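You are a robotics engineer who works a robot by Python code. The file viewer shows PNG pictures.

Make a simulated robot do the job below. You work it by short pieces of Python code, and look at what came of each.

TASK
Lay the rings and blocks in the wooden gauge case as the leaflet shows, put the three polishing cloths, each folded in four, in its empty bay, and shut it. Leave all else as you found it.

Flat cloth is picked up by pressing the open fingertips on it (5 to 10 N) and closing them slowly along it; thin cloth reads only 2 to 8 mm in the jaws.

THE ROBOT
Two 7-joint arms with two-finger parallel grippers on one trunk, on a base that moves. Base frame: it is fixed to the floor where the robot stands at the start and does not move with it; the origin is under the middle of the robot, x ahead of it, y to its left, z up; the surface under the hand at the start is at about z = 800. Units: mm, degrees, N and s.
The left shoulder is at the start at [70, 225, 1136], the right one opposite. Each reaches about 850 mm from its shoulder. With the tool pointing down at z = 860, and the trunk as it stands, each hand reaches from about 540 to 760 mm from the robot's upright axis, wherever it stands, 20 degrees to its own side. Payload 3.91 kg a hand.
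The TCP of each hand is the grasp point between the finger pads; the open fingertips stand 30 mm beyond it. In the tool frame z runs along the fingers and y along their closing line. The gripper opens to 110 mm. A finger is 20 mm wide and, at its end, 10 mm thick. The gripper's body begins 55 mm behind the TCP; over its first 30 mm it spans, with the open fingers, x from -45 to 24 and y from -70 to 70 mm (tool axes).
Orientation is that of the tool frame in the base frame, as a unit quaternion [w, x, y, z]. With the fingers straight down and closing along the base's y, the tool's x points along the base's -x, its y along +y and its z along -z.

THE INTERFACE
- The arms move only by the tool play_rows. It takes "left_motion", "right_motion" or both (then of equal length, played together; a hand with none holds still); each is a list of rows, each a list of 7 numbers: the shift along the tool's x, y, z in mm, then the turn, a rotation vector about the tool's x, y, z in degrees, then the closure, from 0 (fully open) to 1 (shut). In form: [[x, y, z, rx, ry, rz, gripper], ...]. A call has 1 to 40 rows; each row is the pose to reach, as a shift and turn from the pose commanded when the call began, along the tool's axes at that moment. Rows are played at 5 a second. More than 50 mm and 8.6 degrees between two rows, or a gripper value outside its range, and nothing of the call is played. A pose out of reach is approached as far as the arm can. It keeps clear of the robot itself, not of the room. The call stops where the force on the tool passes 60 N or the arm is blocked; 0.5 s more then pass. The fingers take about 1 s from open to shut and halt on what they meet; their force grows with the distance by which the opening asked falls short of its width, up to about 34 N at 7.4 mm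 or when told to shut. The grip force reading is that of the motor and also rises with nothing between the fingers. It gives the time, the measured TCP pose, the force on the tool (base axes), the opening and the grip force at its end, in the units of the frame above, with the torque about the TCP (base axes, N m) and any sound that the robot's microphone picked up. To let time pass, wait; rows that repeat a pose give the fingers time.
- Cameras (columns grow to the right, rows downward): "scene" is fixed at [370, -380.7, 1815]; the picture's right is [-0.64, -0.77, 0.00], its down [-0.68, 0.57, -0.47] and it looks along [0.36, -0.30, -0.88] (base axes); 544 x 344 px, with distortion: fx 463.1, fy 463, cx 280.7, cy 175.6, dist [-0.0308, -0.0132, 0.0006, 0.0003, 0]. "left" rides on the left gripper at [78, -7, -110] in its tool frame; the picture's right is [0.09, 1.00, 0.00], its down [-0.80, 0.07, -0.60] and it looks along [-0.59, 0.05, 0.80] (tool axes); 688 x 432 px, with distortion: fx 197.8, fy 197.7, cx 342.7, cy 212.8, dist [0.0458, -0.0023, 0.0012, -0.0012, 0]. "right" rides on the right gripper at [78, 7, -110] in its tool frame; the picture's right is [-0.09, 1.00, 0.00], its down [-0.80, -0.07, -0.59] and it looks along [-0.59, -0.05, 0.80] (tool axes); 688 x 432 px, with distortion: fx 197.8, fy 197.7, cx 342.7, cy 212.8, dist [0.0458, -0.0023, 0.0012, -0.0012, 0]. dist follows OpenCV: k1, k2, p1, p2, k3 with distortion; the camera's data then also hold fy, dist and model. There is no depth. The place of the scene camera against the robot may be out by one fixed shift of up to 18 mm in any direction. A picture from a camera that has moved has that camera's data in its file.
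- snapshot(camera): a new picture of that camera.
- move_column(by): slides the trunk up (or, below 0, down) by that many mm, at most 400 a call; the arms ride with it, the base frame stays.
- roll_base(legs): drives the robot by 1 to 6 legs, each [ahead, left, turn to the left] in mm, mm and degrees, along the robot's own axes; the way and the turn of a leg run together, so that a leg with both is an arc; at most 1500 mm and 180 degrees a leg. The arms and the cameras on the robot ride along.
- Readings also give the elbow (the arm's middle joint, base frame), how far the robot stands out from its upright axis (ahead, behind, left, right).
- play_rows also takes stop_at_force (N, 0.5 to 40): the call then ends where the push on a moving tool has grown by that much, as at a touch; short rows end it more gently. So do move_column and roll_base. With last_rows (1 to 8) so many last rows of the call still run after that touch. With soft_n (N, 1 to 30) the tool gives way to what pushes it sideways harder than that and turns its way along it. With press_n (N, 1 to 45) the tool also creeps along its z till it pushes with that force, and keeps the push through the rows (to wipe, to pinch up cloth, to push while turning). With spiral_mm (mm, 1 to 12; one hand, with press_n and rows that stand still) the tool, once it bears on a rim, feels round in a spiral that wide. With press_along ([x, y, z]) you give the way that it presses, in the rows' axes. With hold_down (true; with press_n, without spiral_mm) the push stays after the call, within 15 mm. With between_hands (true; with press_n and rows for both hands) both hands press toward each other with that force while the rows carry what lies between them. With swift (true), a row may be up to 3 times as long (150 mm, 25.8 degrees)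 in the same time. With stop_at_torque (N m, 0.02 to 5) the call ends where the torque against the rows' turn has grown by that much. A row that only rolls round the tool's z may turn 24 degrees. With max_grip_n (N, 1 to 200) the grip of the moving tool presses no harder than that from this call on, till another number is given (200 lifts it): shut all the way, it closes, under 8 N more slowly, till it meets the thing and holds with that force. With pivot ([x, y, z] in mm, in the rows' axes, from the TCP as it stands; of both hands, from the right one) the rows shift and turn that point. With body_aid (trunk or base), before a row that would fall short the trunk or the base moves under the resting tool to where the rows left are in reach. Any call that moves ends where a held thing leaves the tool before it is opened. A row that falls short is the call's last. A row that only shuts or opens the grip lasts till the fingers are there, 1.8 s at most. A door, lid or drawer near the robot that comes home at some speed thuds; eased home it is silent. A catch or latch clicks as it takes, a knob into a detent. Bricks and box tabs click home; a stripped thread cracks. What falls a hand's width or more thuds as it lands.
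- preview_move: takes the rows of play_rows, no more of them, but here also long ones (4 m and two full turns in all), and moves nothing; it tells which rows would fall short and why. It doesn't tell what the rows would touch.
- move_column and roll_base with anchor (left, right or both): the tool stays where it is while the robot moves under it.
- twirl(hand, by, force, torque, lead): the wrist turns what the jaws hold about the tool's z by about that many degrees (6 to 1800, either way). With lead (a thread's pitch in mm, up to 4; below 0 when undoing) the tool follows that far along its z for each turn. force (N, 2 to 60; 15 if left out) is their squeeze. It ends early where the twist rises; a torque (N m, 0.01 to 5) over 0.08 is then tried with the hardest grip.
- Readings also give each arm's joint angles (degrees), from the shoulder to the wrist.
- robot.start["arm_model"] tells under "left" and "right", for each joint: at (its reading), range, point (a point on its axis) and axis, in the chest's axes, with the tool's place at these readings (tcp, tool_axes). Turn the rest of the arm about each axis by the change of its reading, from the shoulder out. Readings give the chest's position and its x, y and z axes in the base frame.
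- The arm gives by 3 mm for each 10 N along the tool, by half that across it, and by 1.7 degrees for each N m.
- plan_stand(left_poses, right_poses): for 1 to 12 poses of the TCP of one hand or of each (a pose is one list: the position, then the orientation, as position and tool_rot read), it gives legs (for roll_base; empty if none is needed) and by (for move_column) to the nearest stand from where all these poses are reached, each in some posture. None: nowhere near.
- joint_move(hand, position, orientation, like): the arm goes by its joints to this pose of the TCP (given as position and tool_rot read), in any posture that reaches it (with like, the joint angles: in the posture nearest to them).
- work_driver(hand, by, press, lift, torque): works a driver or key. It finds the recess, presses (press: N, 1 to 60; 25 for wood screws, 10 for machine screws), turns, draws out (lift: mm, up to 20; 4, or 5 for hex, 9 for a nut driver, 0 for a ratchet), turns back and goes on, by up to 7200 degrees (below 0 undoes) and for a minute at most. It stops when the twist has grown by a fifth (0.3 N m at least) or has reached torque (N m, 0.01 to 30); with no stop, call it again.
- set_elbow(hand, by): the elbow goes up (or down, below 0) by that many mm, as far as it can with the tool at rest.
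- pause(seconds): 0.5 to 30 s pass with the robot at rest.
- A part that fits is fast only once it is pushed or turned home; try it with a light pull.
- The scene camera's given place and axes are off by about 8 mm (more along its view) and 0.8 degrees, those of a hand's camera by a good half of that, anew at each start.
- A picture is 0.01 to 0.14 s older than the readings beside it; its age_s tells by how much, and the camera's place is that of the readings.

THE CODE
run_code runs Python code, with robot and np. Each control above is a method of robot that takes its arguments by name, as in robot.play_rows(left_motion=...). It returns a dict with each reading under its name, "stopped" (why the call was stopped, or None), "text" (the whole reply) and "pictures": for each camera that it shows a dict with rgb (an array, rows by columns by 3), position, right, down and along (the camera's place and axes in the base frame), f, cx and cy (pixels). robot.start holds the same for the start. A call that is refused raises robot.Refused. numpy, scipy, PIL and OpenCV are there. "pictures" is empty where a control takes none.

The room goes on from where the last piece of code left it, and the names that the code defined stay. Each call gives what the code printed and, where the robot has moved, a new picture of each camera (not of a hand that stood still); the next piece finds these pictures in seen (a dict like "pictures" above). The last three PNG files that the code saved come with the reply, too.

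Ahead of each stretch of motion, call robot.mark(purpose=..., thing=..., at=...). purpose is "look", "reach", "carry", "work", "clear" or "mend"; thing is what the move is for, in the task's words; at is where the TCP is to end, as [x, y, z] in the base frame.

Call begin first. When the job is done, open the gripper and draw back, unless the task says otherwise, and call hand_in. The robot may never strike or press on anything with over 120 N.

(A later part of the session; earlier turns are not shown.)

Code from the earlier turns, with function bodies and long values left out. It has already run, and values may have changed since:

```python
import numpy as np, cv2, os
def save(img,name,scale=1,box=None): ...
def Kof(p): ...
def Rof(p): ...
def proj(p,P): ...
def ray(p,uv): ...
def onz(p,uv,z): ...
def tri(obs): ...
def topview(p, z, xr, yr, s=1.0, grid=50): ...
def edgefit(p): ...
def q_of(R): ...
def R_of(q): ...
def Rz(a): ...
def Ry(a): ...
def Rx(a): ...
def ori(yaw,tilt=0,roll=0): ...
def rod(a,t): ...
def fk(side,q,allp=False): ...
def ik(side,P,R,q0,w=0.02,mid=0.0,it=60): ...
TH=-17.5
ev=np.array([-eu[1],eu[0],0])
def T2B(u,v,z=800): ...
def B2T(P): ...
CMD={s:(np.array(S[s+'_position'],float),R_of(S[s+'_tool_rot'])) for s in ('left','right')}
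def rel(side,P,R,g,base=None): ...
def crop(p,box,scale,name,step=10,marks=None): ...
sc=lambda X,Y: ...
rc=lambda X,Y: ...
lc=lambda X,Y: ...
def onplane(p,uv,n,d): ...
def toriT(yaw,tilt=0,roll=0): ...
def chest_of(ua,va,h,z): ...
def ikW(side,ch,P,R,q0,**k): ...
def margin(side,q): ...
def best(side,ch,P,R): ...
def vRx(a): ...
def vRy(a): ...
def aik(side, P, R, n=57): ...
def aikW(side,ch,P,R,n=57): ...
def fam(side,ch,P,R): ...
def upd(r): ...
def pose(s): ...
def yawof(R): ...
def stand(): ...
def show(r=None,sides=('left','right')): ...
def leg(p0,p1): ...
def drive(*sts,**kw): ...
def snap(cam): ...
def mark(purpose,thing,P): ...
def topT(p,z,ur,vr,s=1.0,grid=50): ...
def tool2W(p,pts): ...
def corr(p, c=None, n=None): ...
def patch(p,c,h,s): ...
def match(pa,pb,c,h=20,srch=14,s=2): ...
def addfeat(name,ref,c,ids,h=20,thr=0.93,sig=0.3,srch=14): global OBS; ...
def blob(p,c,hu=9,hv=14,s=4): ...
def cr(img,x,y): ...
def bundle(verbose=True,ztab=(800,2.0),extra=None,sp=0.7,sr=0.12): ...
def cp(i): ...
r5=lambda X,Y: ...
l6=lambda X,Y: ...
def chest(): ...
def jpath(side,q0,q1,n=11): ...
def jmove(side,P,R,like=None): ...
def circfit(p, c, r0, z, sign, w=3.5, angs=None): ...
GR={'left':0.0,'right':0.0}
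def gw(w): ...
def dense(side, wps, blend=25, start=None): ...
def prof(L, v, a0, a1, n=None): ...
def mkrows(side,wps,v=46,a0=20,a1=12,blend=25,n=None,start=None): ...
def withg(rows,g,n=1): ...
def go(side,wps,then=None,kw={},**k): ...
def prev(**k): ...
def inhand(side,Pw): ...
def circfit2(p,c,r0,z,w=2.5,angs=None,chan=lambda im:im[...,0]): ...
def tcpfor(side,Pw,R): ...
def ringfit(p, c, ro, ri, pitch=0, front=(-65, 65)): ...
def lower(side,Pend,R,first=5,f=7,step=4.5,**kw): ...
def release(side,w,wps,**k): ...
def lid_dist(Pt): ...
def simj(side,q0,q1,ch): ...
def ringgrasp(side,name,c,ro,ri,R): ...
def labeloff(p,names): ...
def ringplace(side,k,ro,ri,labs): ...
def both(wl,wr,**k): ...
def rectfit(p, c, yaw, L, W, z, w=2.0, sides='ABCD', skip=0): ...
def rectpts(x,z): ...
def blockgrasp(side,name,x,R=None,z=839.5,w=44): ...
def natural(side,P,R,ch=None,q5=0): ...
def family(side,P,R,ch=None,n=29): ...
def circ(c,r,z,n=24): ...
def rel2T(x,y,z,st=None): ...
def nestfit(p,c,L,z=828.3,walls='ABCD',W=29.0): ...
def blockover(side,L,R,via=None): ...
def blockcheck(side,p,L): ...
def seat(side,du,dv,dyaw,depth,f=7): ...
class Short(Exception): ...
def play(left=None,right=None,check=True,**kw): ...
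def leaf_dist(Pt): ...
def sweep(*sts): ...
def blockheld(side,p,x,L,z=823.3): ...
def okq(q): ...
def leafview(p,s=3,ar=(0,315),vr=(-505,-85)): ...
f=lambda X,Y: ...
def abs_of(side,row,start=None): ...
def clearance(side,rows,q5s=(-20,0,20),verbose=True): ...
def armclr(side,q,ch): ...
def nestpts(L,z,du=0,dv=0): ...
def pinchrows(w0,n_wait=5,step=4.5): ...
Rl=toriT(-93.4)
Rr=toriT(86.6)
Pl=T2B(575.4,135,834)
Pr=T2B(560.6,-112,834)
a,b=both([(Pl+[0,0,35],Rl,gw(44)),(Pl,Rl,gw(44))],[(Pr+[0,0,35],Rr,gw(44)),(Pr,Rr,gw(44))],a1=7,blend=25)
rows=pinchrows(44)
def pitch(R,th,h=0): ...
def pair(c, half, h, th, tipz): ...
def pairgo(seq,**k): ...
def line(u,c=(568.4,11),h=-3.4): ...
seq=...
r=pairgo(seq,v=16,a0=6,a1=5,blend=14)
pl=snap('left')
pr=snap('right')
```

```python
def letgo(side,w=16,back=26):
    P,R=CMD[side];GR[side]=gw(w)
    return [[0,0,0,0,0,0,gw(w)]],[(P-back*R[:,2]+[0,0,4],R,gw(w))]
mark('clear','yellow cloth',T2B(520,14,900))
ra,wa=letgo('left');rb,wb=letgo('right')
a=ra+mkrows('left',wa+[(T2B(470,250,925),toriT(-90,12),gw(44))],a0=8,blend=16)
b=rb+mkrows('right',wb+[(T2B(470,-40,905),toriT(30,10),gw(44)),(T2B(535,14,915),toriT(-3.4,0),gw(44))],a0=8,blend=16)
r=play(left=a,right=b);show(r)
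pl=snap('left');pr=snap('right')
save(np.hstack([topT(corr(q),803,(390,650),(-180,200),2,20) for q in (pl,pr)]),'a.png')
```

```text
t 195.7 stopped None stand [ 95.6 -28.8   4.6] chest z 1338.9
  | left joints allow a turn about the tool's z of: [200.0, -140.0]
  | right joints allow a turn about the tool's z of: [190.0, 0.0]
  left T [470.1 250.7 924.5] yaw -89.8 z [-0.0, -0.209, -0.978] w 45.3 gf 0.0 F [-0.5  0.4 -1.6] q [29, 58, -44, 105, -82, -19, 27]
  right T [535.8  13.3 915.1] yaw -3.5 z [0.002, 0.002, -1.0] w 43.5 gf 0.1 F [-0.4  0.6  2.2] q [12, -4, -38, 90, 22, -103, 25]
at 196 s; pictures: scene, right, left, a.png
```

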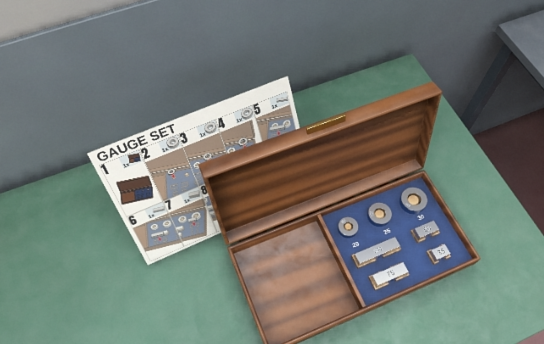

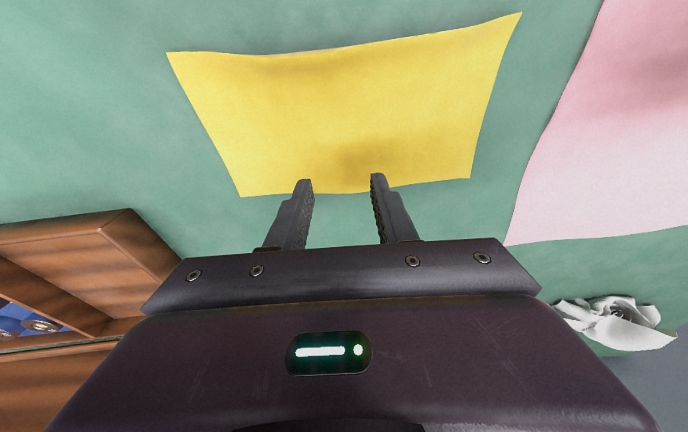

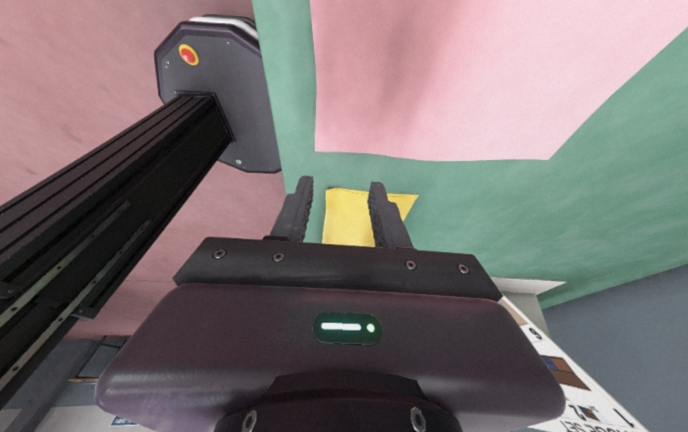

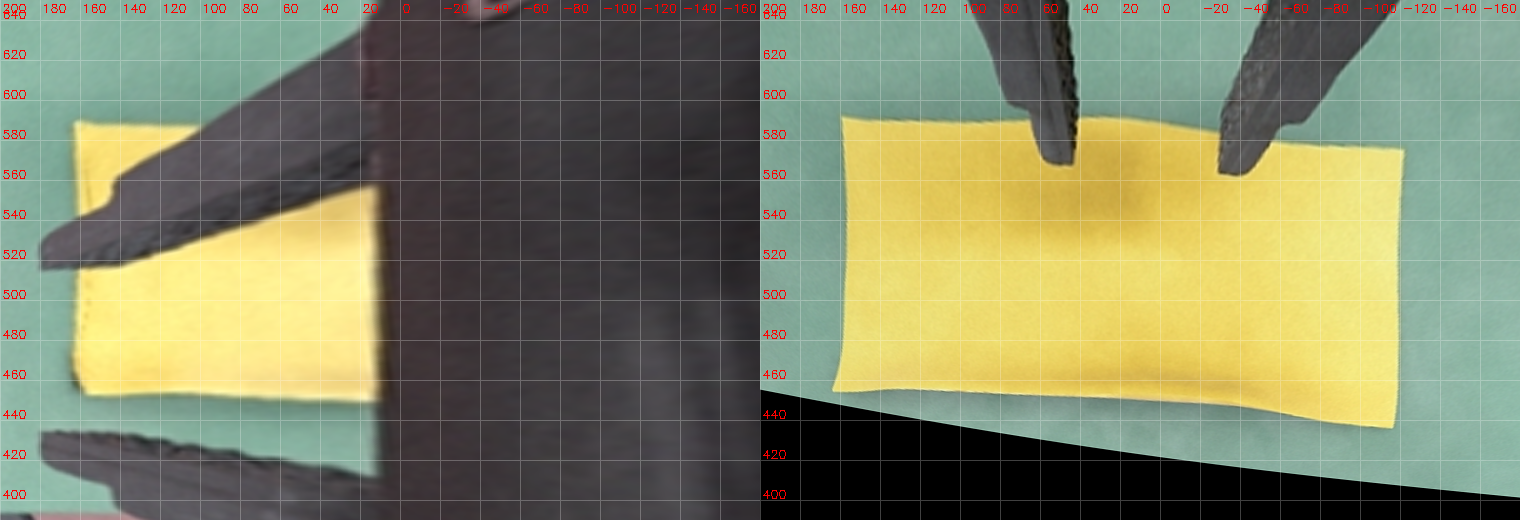

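```python
Rr=toriT(-2.8);Pr=T2B(520,21,835);GR['right']=gw(43.5)
mark('reach','yellow cloth',Pr)
r=go('right',[(Pr+[0,0,35],Rr,gw(52)),(Pr,Rr,gw(52))],a1=7);show(r,['right'])
mark('work','yellow cloth',Pr)
r=play(right=pinchrows(52,4,5),press_n=9);show(r,['right'])
pl=snap('left');pr=snap('right')
save(np.hstack([cv2.resize(pl['rgb'][130:260,250:440],None,fx=4,fy=4,interpolation=cv2.INTER_CUBIC),cv2.resize(pr['rgb'][0:260,150:530],None,fx=2,fy=2,interpolation=cv2.INTER_CUBIC)]),'a.png')
```

```text
t 197.2 stopped None stand [ 95.6 -28.8   4.6] chest z 1338.9
  | right joints allow a turn about the tool's z of: [30.0, -360.0]
  right T [519.6  21.8 835.7] yaw -3.0 z [0.0, 0.0, -1.0] w 51.6 gf 0.0 F [-0.6  1.3  2.8] q [8, -6, -38, 80, 21, -90, 24]
t 200.9 stopped None stand [ 95.6 -28.8   4.6] chest z 1339.0
  | right joints allow a turn about the tool's z of: [20.0, -360.0]
  right T [520.   22.2 832.5] yaw -3.0 z [0.006, 0.003, -1.0] w 9.9 gf 32.0 F [-0.5  0.3 10.1] q [8, -6, -37, 80, 21, -89, 24]
at 201 s; pictures: scene, right, a.png
```

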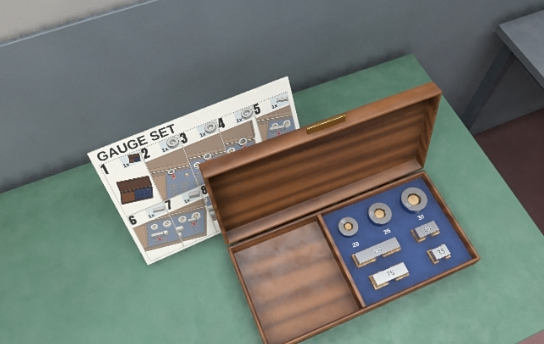

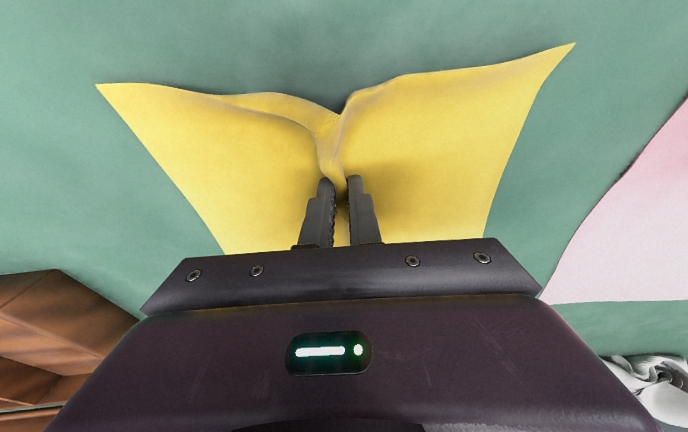

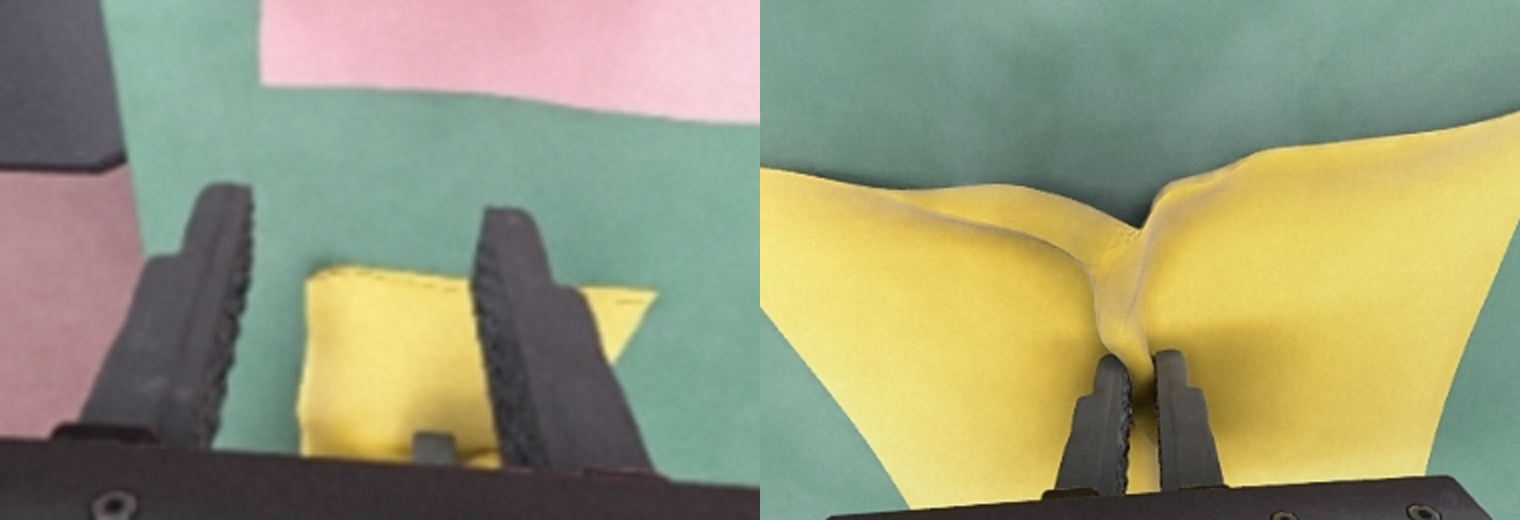

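```python
print('near corners',B2T(onz(corr(pr),[(96,84),(575,42.5)],805))[:,:2].tolist())
P,R=CMD['right'];mark('work','yellow cloth',P+[0,0,140])
r=go('right',[(P+[0,0,145],R,1)],v=25,a0=8,a1=8);show(r,['right'])
pl=snap('left');pr=snap('right')
save(np.hstack([cv2.resize(pl['rgb'][130:260,250:440],None,fx=4,fy=4,interpolation=cv2.INTER_CUBIC),cv2.resize(pr['rgb'][100:230,250:440],None,fx=4,fy=4,interpolation=cv2.INTER_CUBIC)]),'a.png')
```

```text
near corners [[439.41652001284916, -96.45845782193607], [456.5456902491959, 147.08619993370678]]
t 203.0 stopped None stand [ 95.6 -28.8   4.6] chest z 1338.9
  | right joints allow a turn about the tool's z of: [150.0, 0.0]
  right T [521.   21.8 975.2] yaw -3.0 z [0.004, 0.002, -1.0] w 9.9 gf 32.0 F [-0.7  0.6  1.4] q [15, -2, -42, 99, 22, -112, 28]
at 204 s; pictures: scene, right, a.png
```

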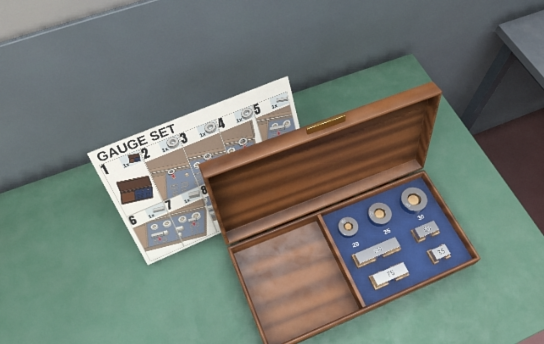

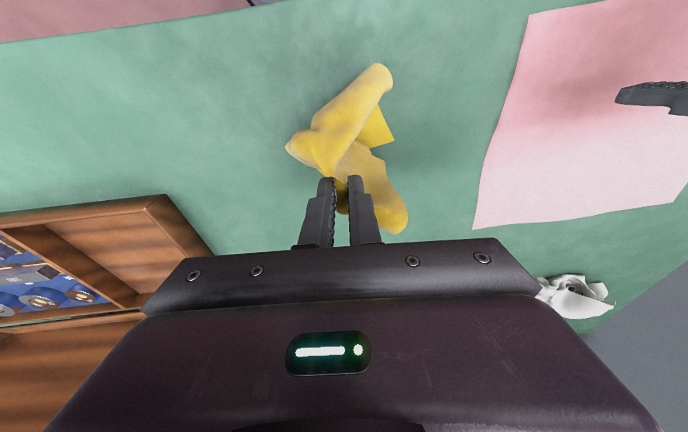

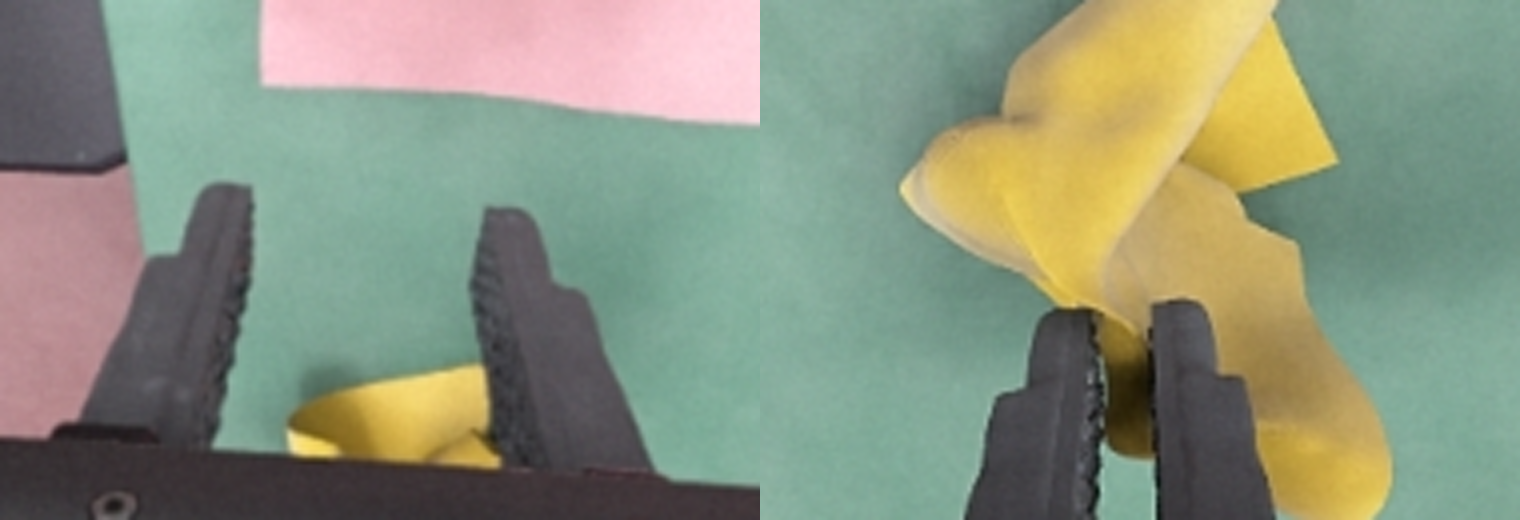

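```python
crop(pr,(260,40,440,260),5,'a.png');crop(pl,(280,190,400,255),9,'b.png')
print(B2T(corr(pr)['position']),B2T(corr(pl)['position']))
print('on table if z=802:',B2T(onz(corr(pr),[(394,140),(380,63),(285,148),(400,233),(383,161),(370,148)],802)))
print('left cam',B2T(onz(corr(pl),[(322,234),(369,221),(345,226),(322,241)],802)))
```

```text
[ 446.2   32.5 1078.9] [ 461.9  354.4 1017.7]
on table if z=802: [[537.1  91.9 802. ]
 [452.   74.9 802. ]
 [526.8 -58.2 802. ]
 [711.6 105.5 802. ]
 [564.8  76.6 802. ]
 [543.2  59.  802. ]]
left cam [[449.4  42.  802. ]
 [529.8  91.4 802. ]
 [490.   72.1 802. ]
 [449.9  17.8 802. ]]
at 204 s; pictures: a.png, b.png
```

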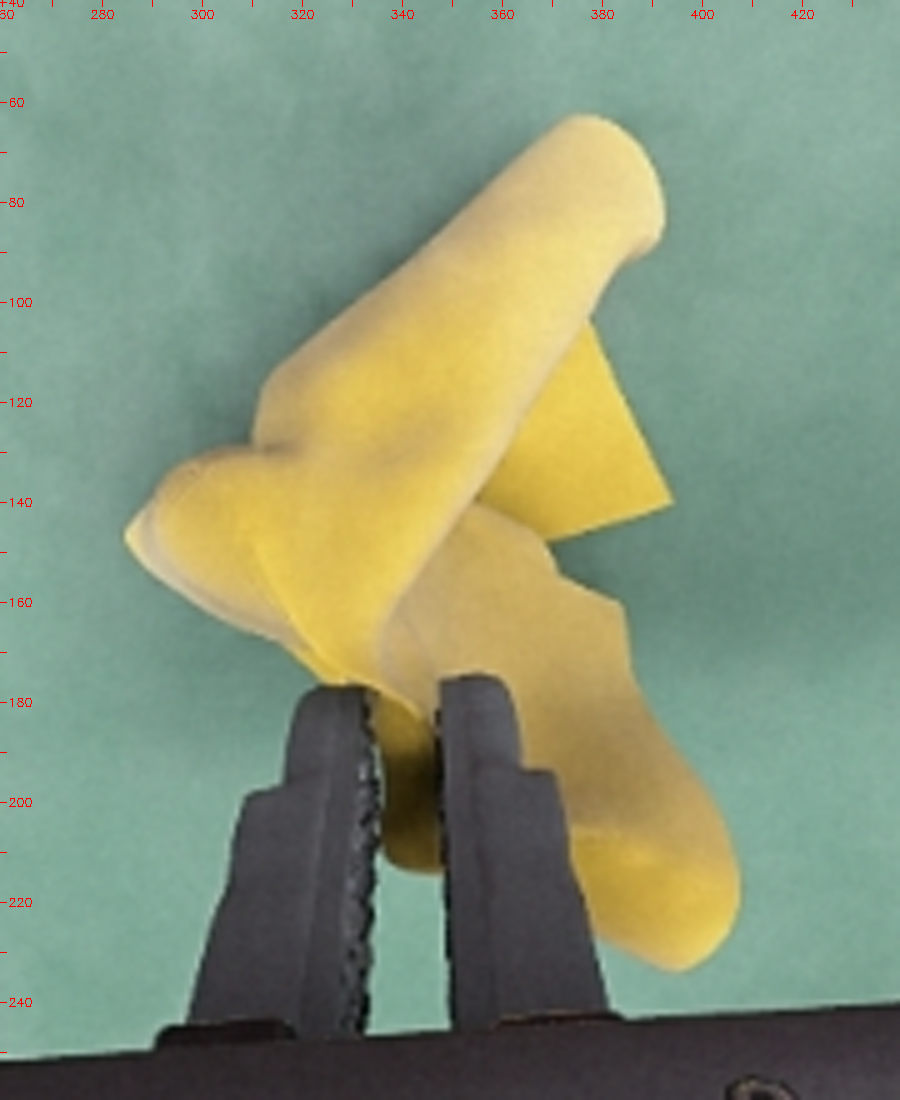

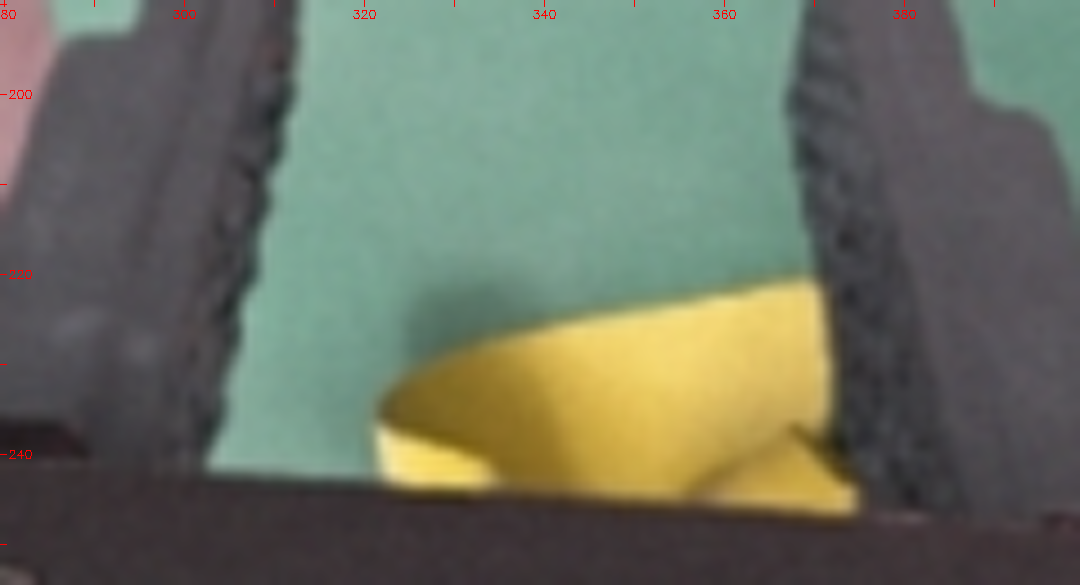

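```python
def tipP(u,v,z,R): return T2B(u,v,z)-30*R[:,2]
R1=toriT(-3,10);R2=toriT(-3,18)
wr=[(tipP(450,10,905,R1),R1,1),(tipP(415,0,850,R2),R2,1)]
wl=[(T2B(535,165,900),toriT(-95),gw(40))]
a,b=both(wl,wr,v=20,a0=8,a1=8)
mark('mend','yellow cloth',wr[-1][0])
r=play(left=a,right=b);show(r)
pl=snap('left');pr=snap('right')
```

```text
t 207.0 stopped None stand [ 95.6 -28.8   4.6] chest z 1339.4
  | left joints allow a turn about the tool's z of: [230.0, -130.0]
  | right joints allow a turn about the tool's z of: [160.0, -310.0]
  left T [535.3 165.  900.2] yaw -94.9 z [0.0, -0.003, -1.0] w 39.3 gf 0.0 F [-0.7 -1.  -1.4] q [63, 37, -85, 90, -77, -22, 40]
  right T [405.    0.1 877.8] yaw -2.9 z [0.301, -0.021, -0.953] w 9.9 gf 31.3 F [0.3 2.2 1.5] q [13, 23, -77, 110, 28, -90, 57]
at 207 s; pictures: scene, right, left
```

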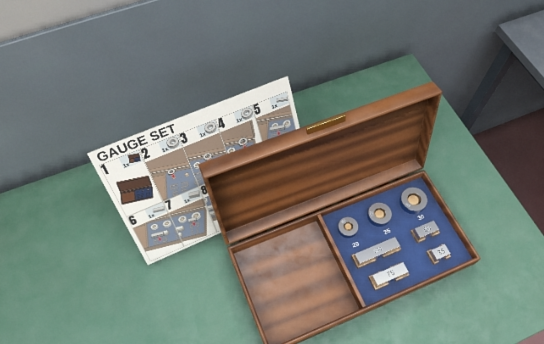

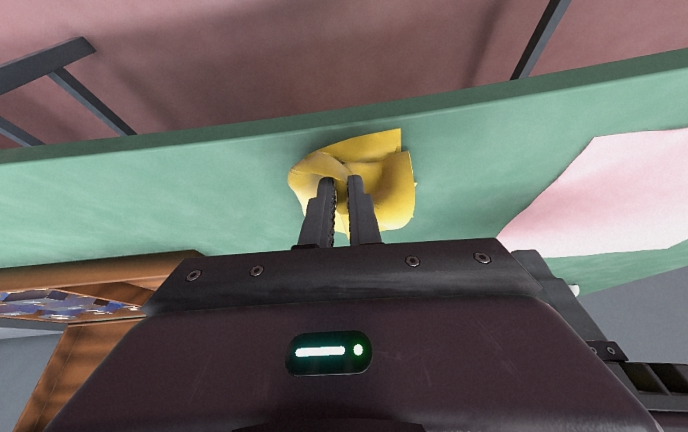

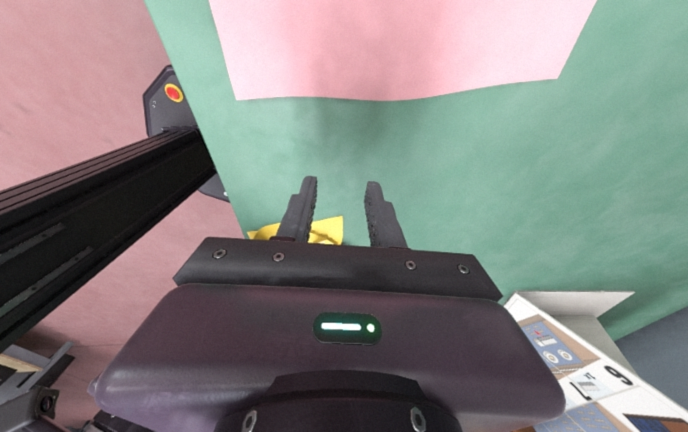

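```python
print(B2T(onz(corr(pl),[(343.5,215.5),(312,221),(341,243)],801.5)))
mark('mend','yellow cloth',T2B(515,72,835))
r=go('left',[(T2B(540,70,895),toriT(-97),gw(40))],v=30);show(r,['left'])
pl=snap('left');crop(pl,(200,120,460,260),5,'a.png');save(topT(corr(pl),802,(380,640),(-120,160),3.5,20),'b.png')
```

```text
[[538.5  83.7 801.5]
 [495.3  73.8 801.5]
 [535.5  31.1 801.5]]
t 209.3 stopped None stand [ 95.6 -28.8   4.6] chest z 1339.0
  | left joints allow a turn about the tool's z of: [250.0, -130.0]
  left T [539.7  69.9 894. ] yaw -96.8 z [-0.002, 0.004, -1.0] w 39.3 gf 0.1 F [-1.2 -1.6 -1. ] q [70, 21, -98, 84, -74, -17, 50]
at 209 s; pictures: scene, left, a.png, b.png
```

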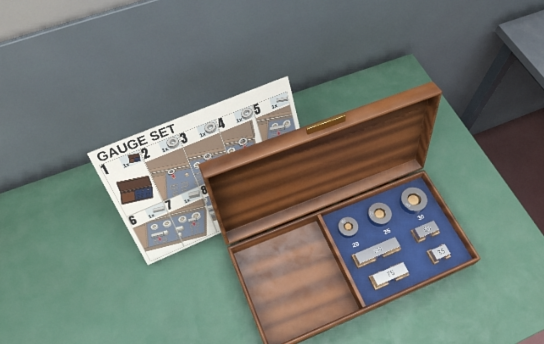

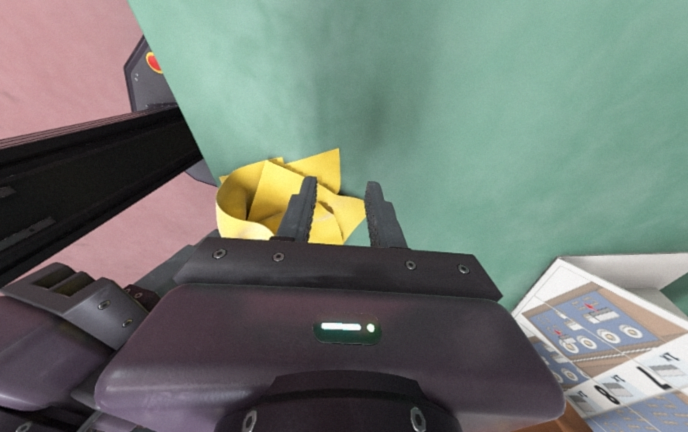

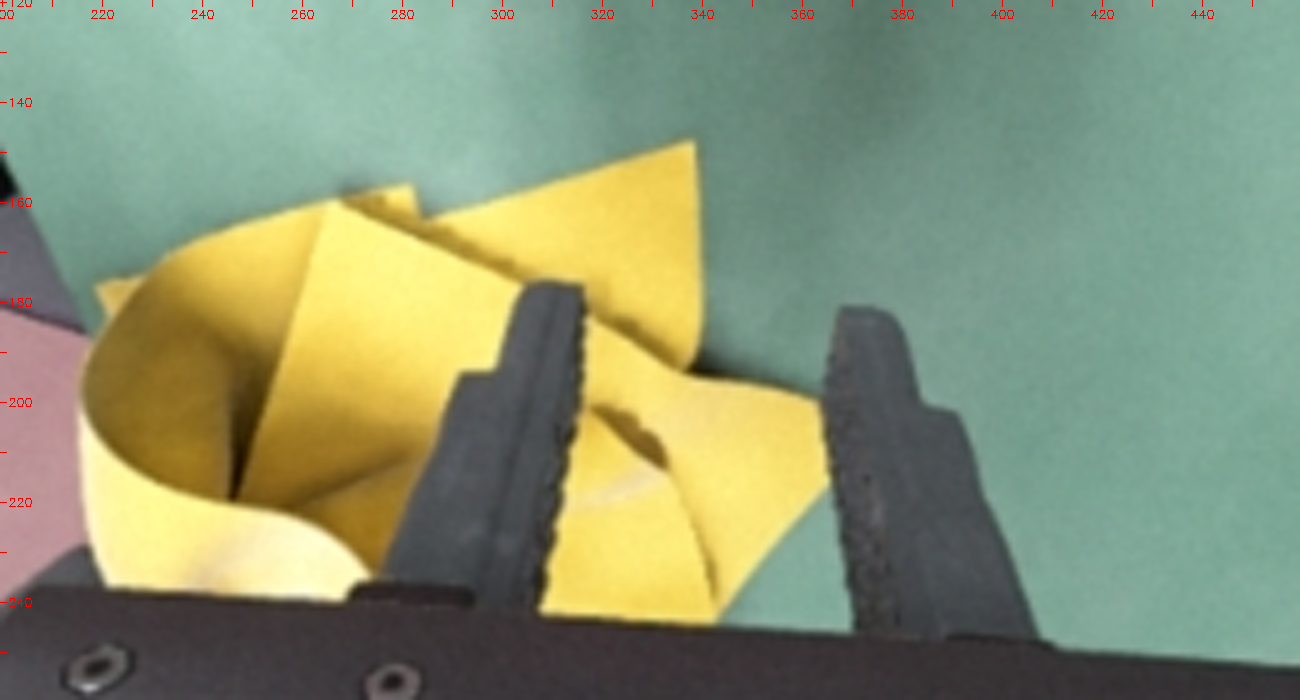

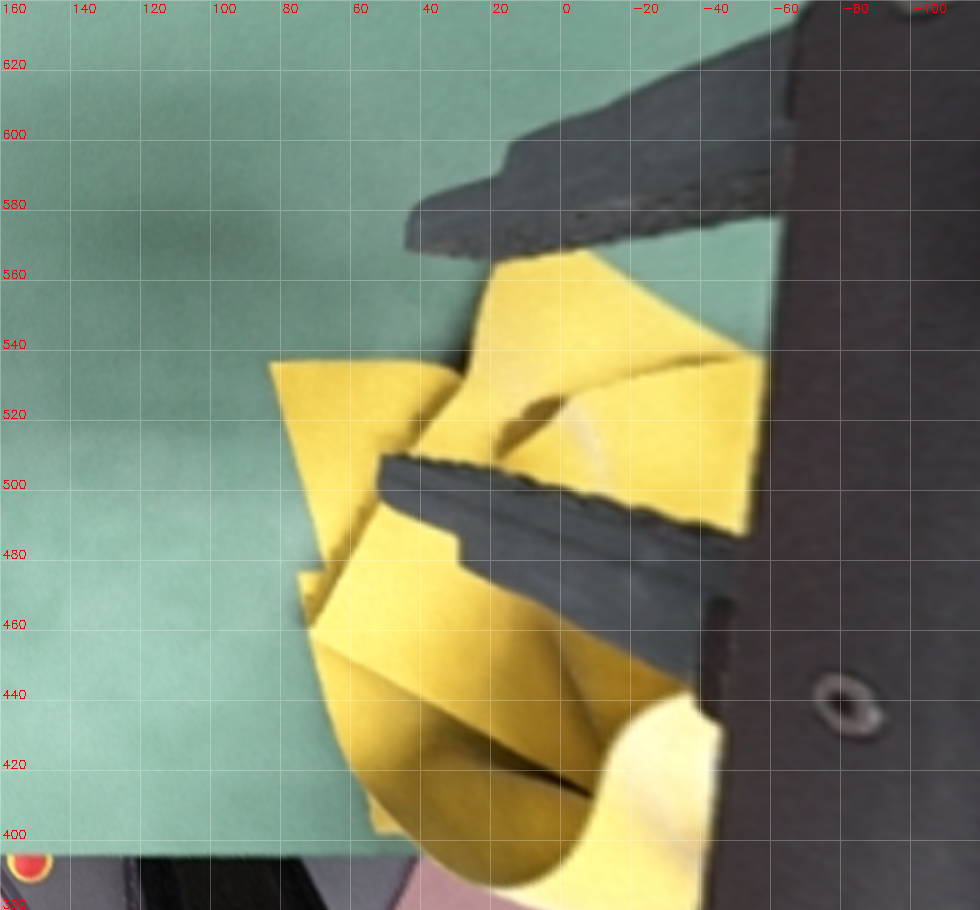

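```python
import inspect
pl=snap('left');pr=snap('right');ps=snap('scene')
save(pl,'l.png',2);save(pr,'r.png',2);save(ps,'s.png',2)
show()
```

```text
t 209.3 stopped None stand [ 95.6 -28.8   4.6] chest z 1339.0
  left T [539.7  69.9 894. ] yaw -96.8 z [-0.002, 0.004, -1.0] w 39.3 gf 0.1 F [-1.2 -1.6 -1. ] q [70, 21, -98, 84, -74, -17, 50]
  right T [404.7  -0.3 878.2] yaw -2.9 z [0.301, -0.019, -0.953] w 9.9 gf 31.7 F [0.3 2.1 2. ] q [13, 23, -78, 111, 28, -90, 57]
at 209 s; pictures: l.png, r.png, s.png
```

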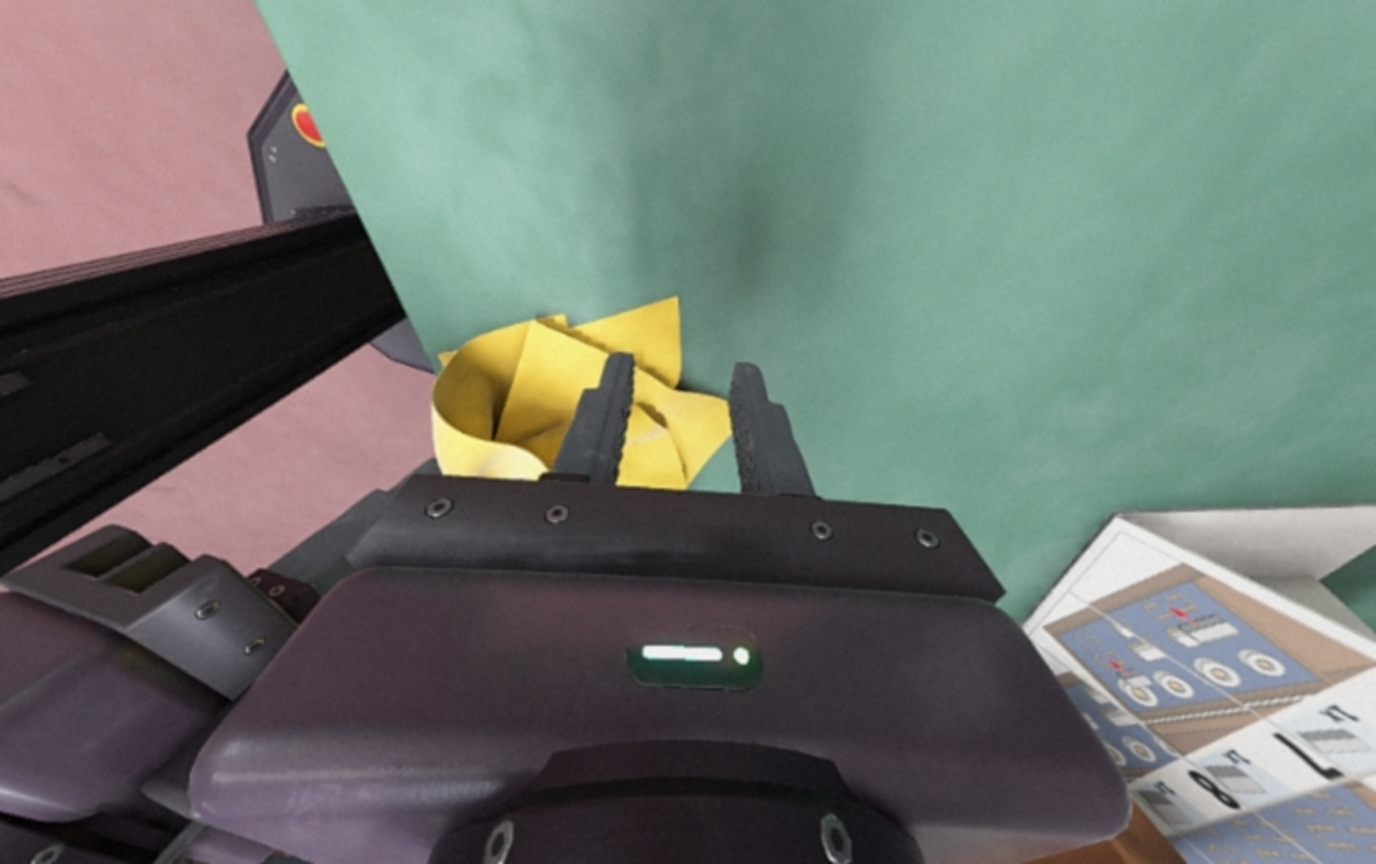

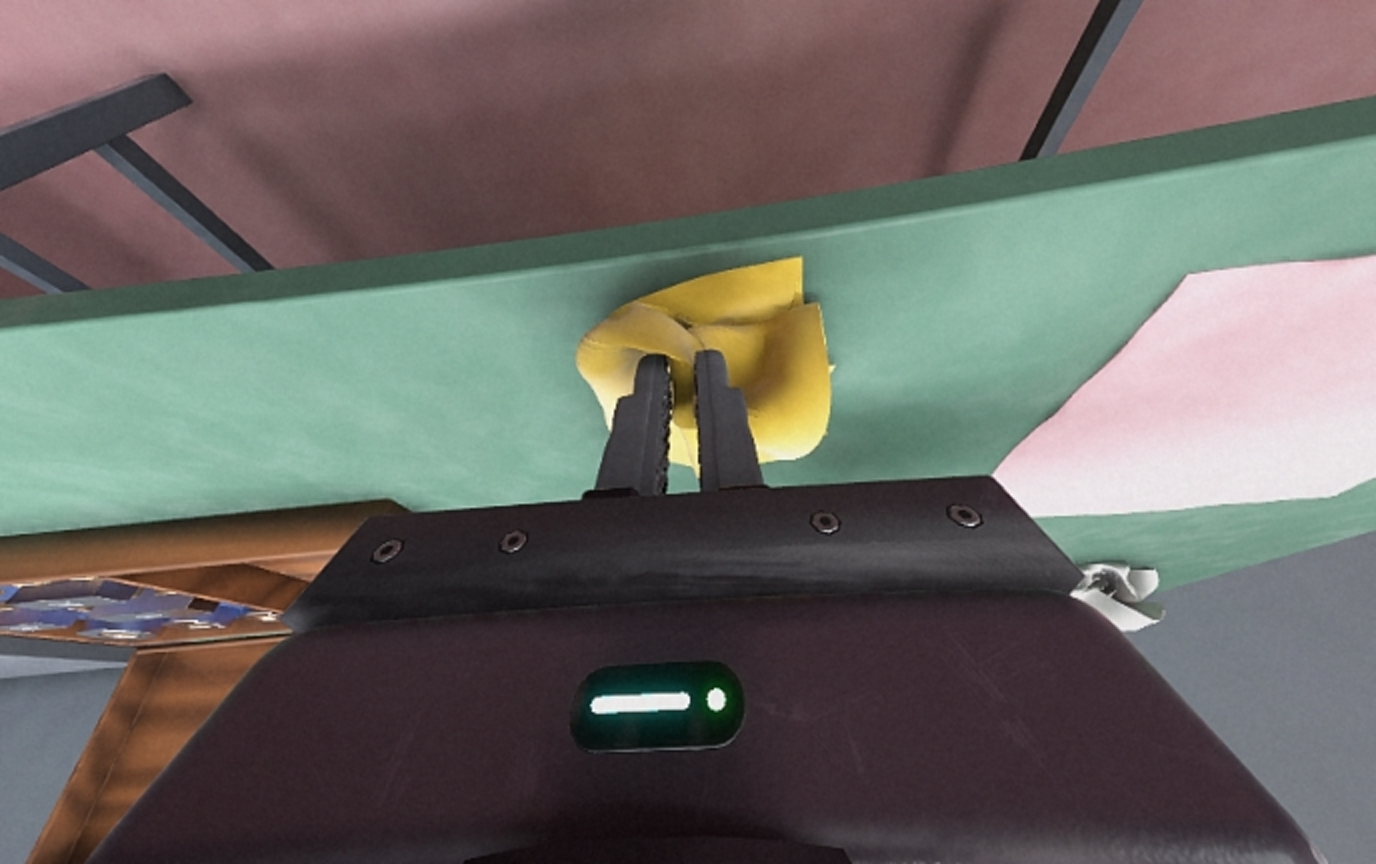

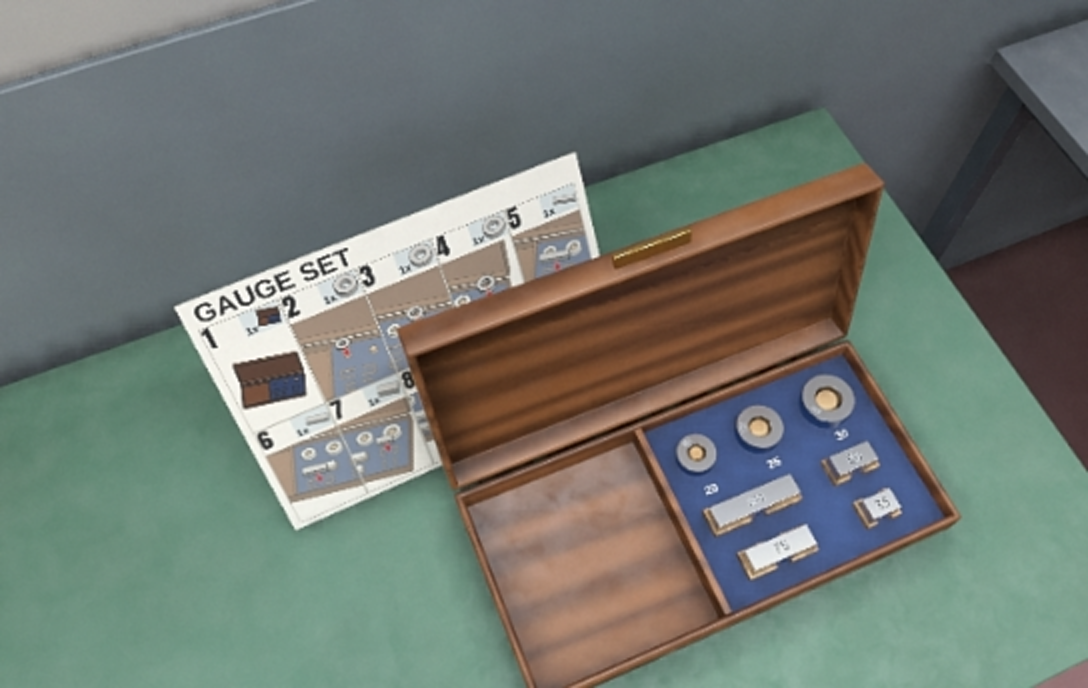

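```python
crop(pl,(200,130,390,260),6,'l.png');crop(pr,(275,115,435,255),6,'r.png')
```

```text
at 209 s; pictures: l.png, r.png
```

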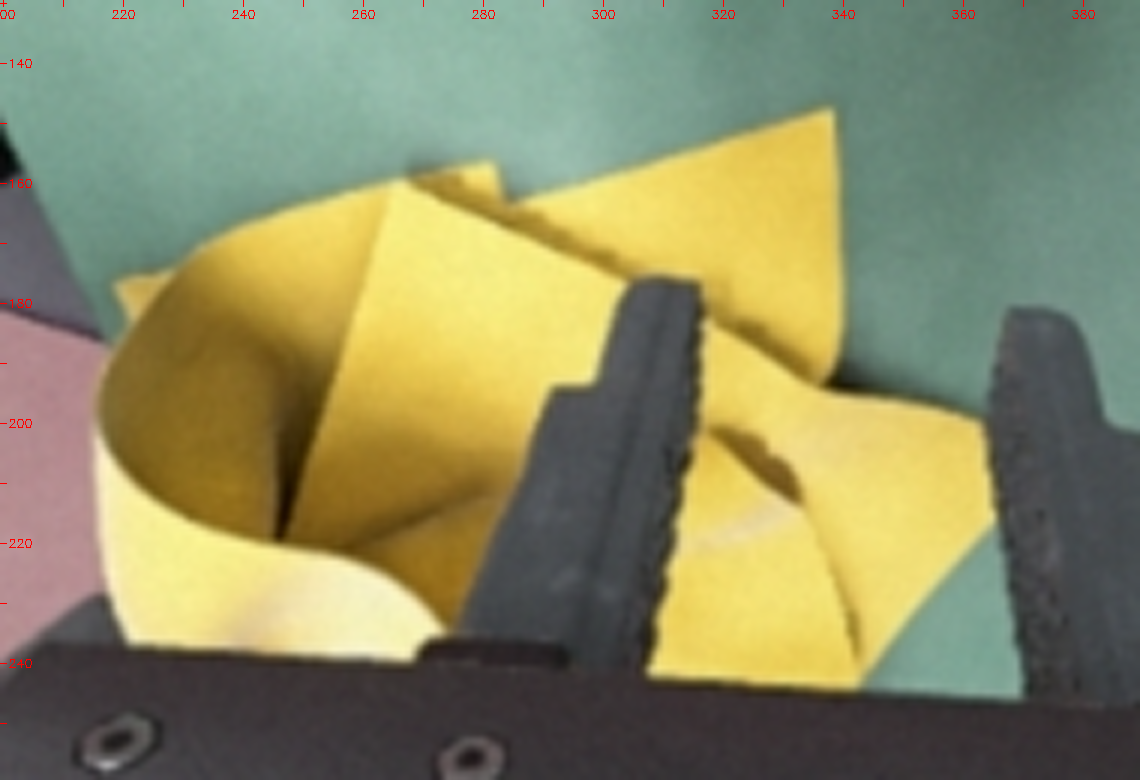

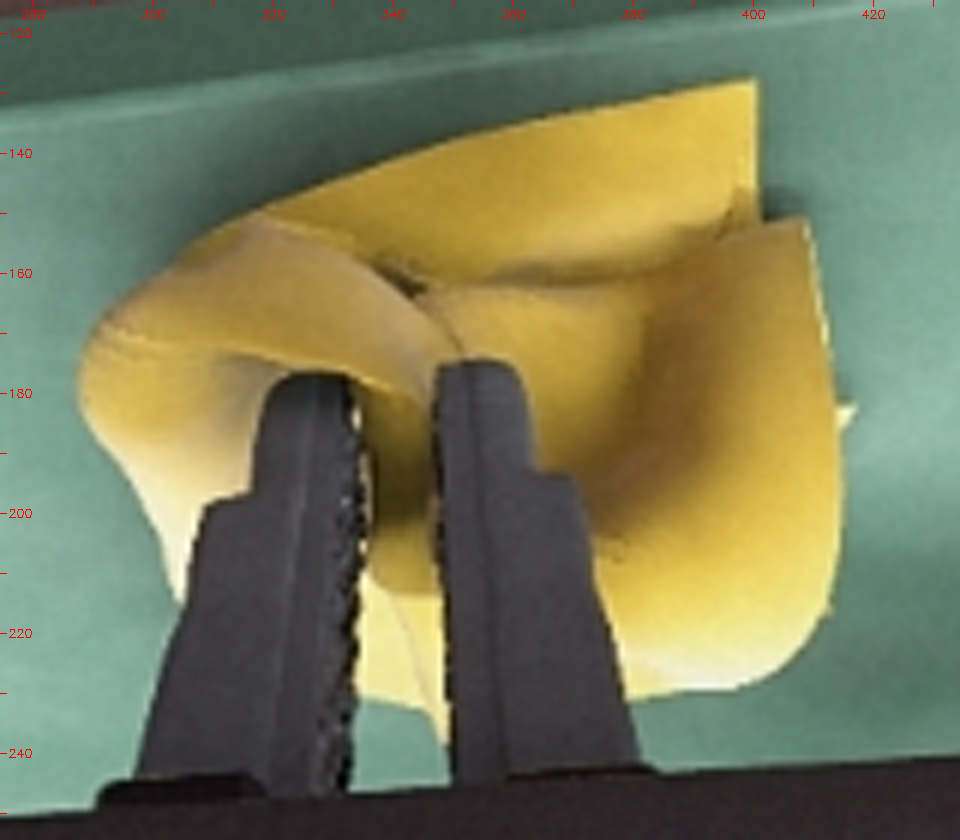

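```python
cl=corr(pl);cr=corr(pr)
X,e=tri([(cl,(266,159)),(cr,(409,151))]);print('flap tip',B2T(X),e)
X,e=tri([(cl,(219,176.5)),(cr,(400.5,127.5))]);print('front corner',B2T(X),e)
X,e=tri([(cl,(338.5,147)),(cr,(417.5,182))]);print('C1',B2T(X),e)
for z in (801,810,820):
    print(z,[np.round(B2T(onz(cl,uv,z))[:2]).tolist() for uv in [(338.5,147),(284,163),(283,156),(266,159),(304,176),(318,183),(337,193),(363,200)]])
save(topT(cl,801,(380,620),(-80,140),4,20),'t.png')
```

```text
flap tip [447.8  66.8 777.7] [4.0, 4.0]
front corner [401.8  52.3 800.6] [0.0, 0.0]
C1 [527.3  83.8 760. ] [15.7, 15.7]
801 [[537.0, 84.0], [477.0, 67.0], [478.0, 75.0], [459.0, 72.0], [496.0, 52.0], [511.0, 42.0], [533.0, 28.0], [565.0, 18.0]]
810 [[537.0, 87.0], [480.0, 71.0], [480.0, 78.0], [463.0, 76.0], [498.0, 56.0], [513.0, 47.0], [533.0, 34.0], [564.0, 23.0]]
820 [[537.0, 90.0], [483.0, 75.0], [484.0, 82.0], [467.0, 79.0], [501.0, 61.0], [514.0, 52.0], [534.0, 40.0], [563.0, 30.0]]
at 209 s; pictures: t.png
```

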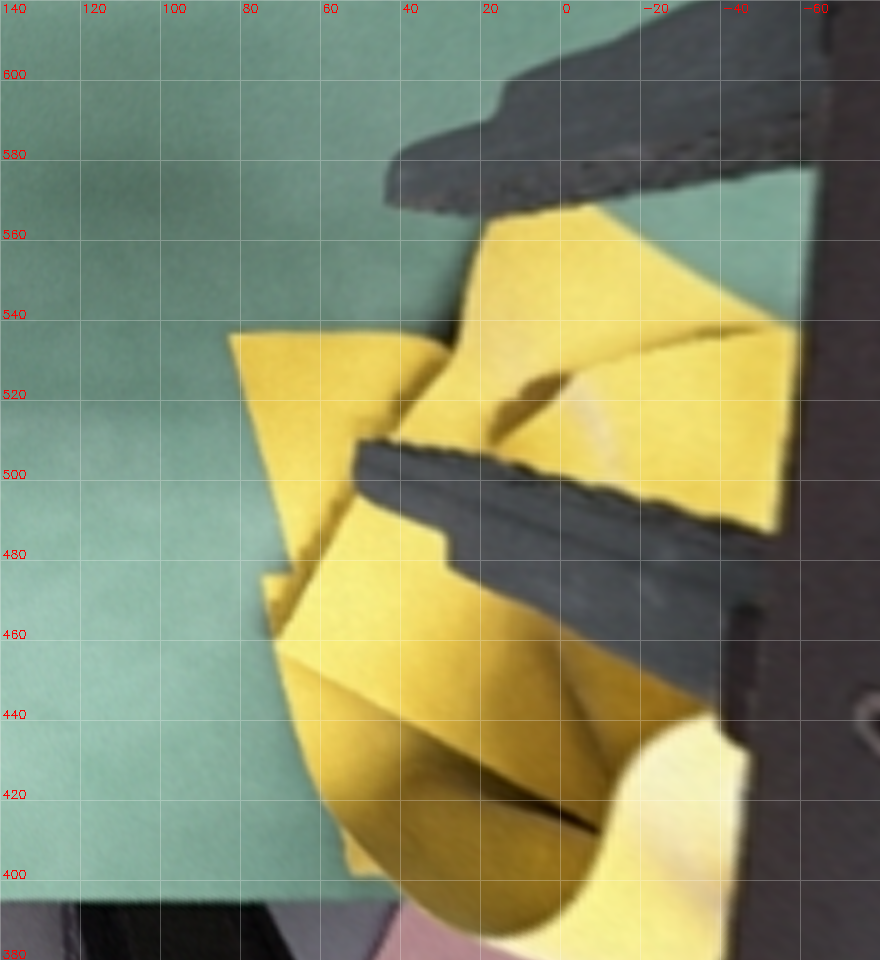

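```python
R=pitch(toriT(-90),-2);P=tipP(526.5,70,805,R)
mark('mend','yellow polishing cloth',P)
r=go('left',[(P,R,gw(37))],a1=8)
pa=snap('left')
rows=pinchrows(37,n_wait=4,step=4)
r=play(left=rows,press_n=7);show(r)
pb=snap('left');crop(pa,(260,120,430,250),5,'a.png');crop(pb,(260,120,430,250),5,'b.png')
```

```text
t 215.4 stopped None stand [ 95.6 -28.8   4.6] chest z 1339.1
  | left joints allow a turn about the tool's z of: [250.0, -140.0]
  left T [528.4  69.2 831. ] yaw -90.4 z [-0.031, -0.005, -1.0] w 2.1 gf 34.2 F [-1.9  0.   7.7] q [64, 19, -99, 76, -67, -18, 50]
  right T [404.5  -0.6 878.4] yaw -2.9 z [0.301, -0.019, -0.953] w 9.9 gf 31.3 F [0.  2.2 1.9] q [13, 23, -77, 110, 28, -90, 57]
at 215 s; pictures: scene, left, a.png, b.png
```

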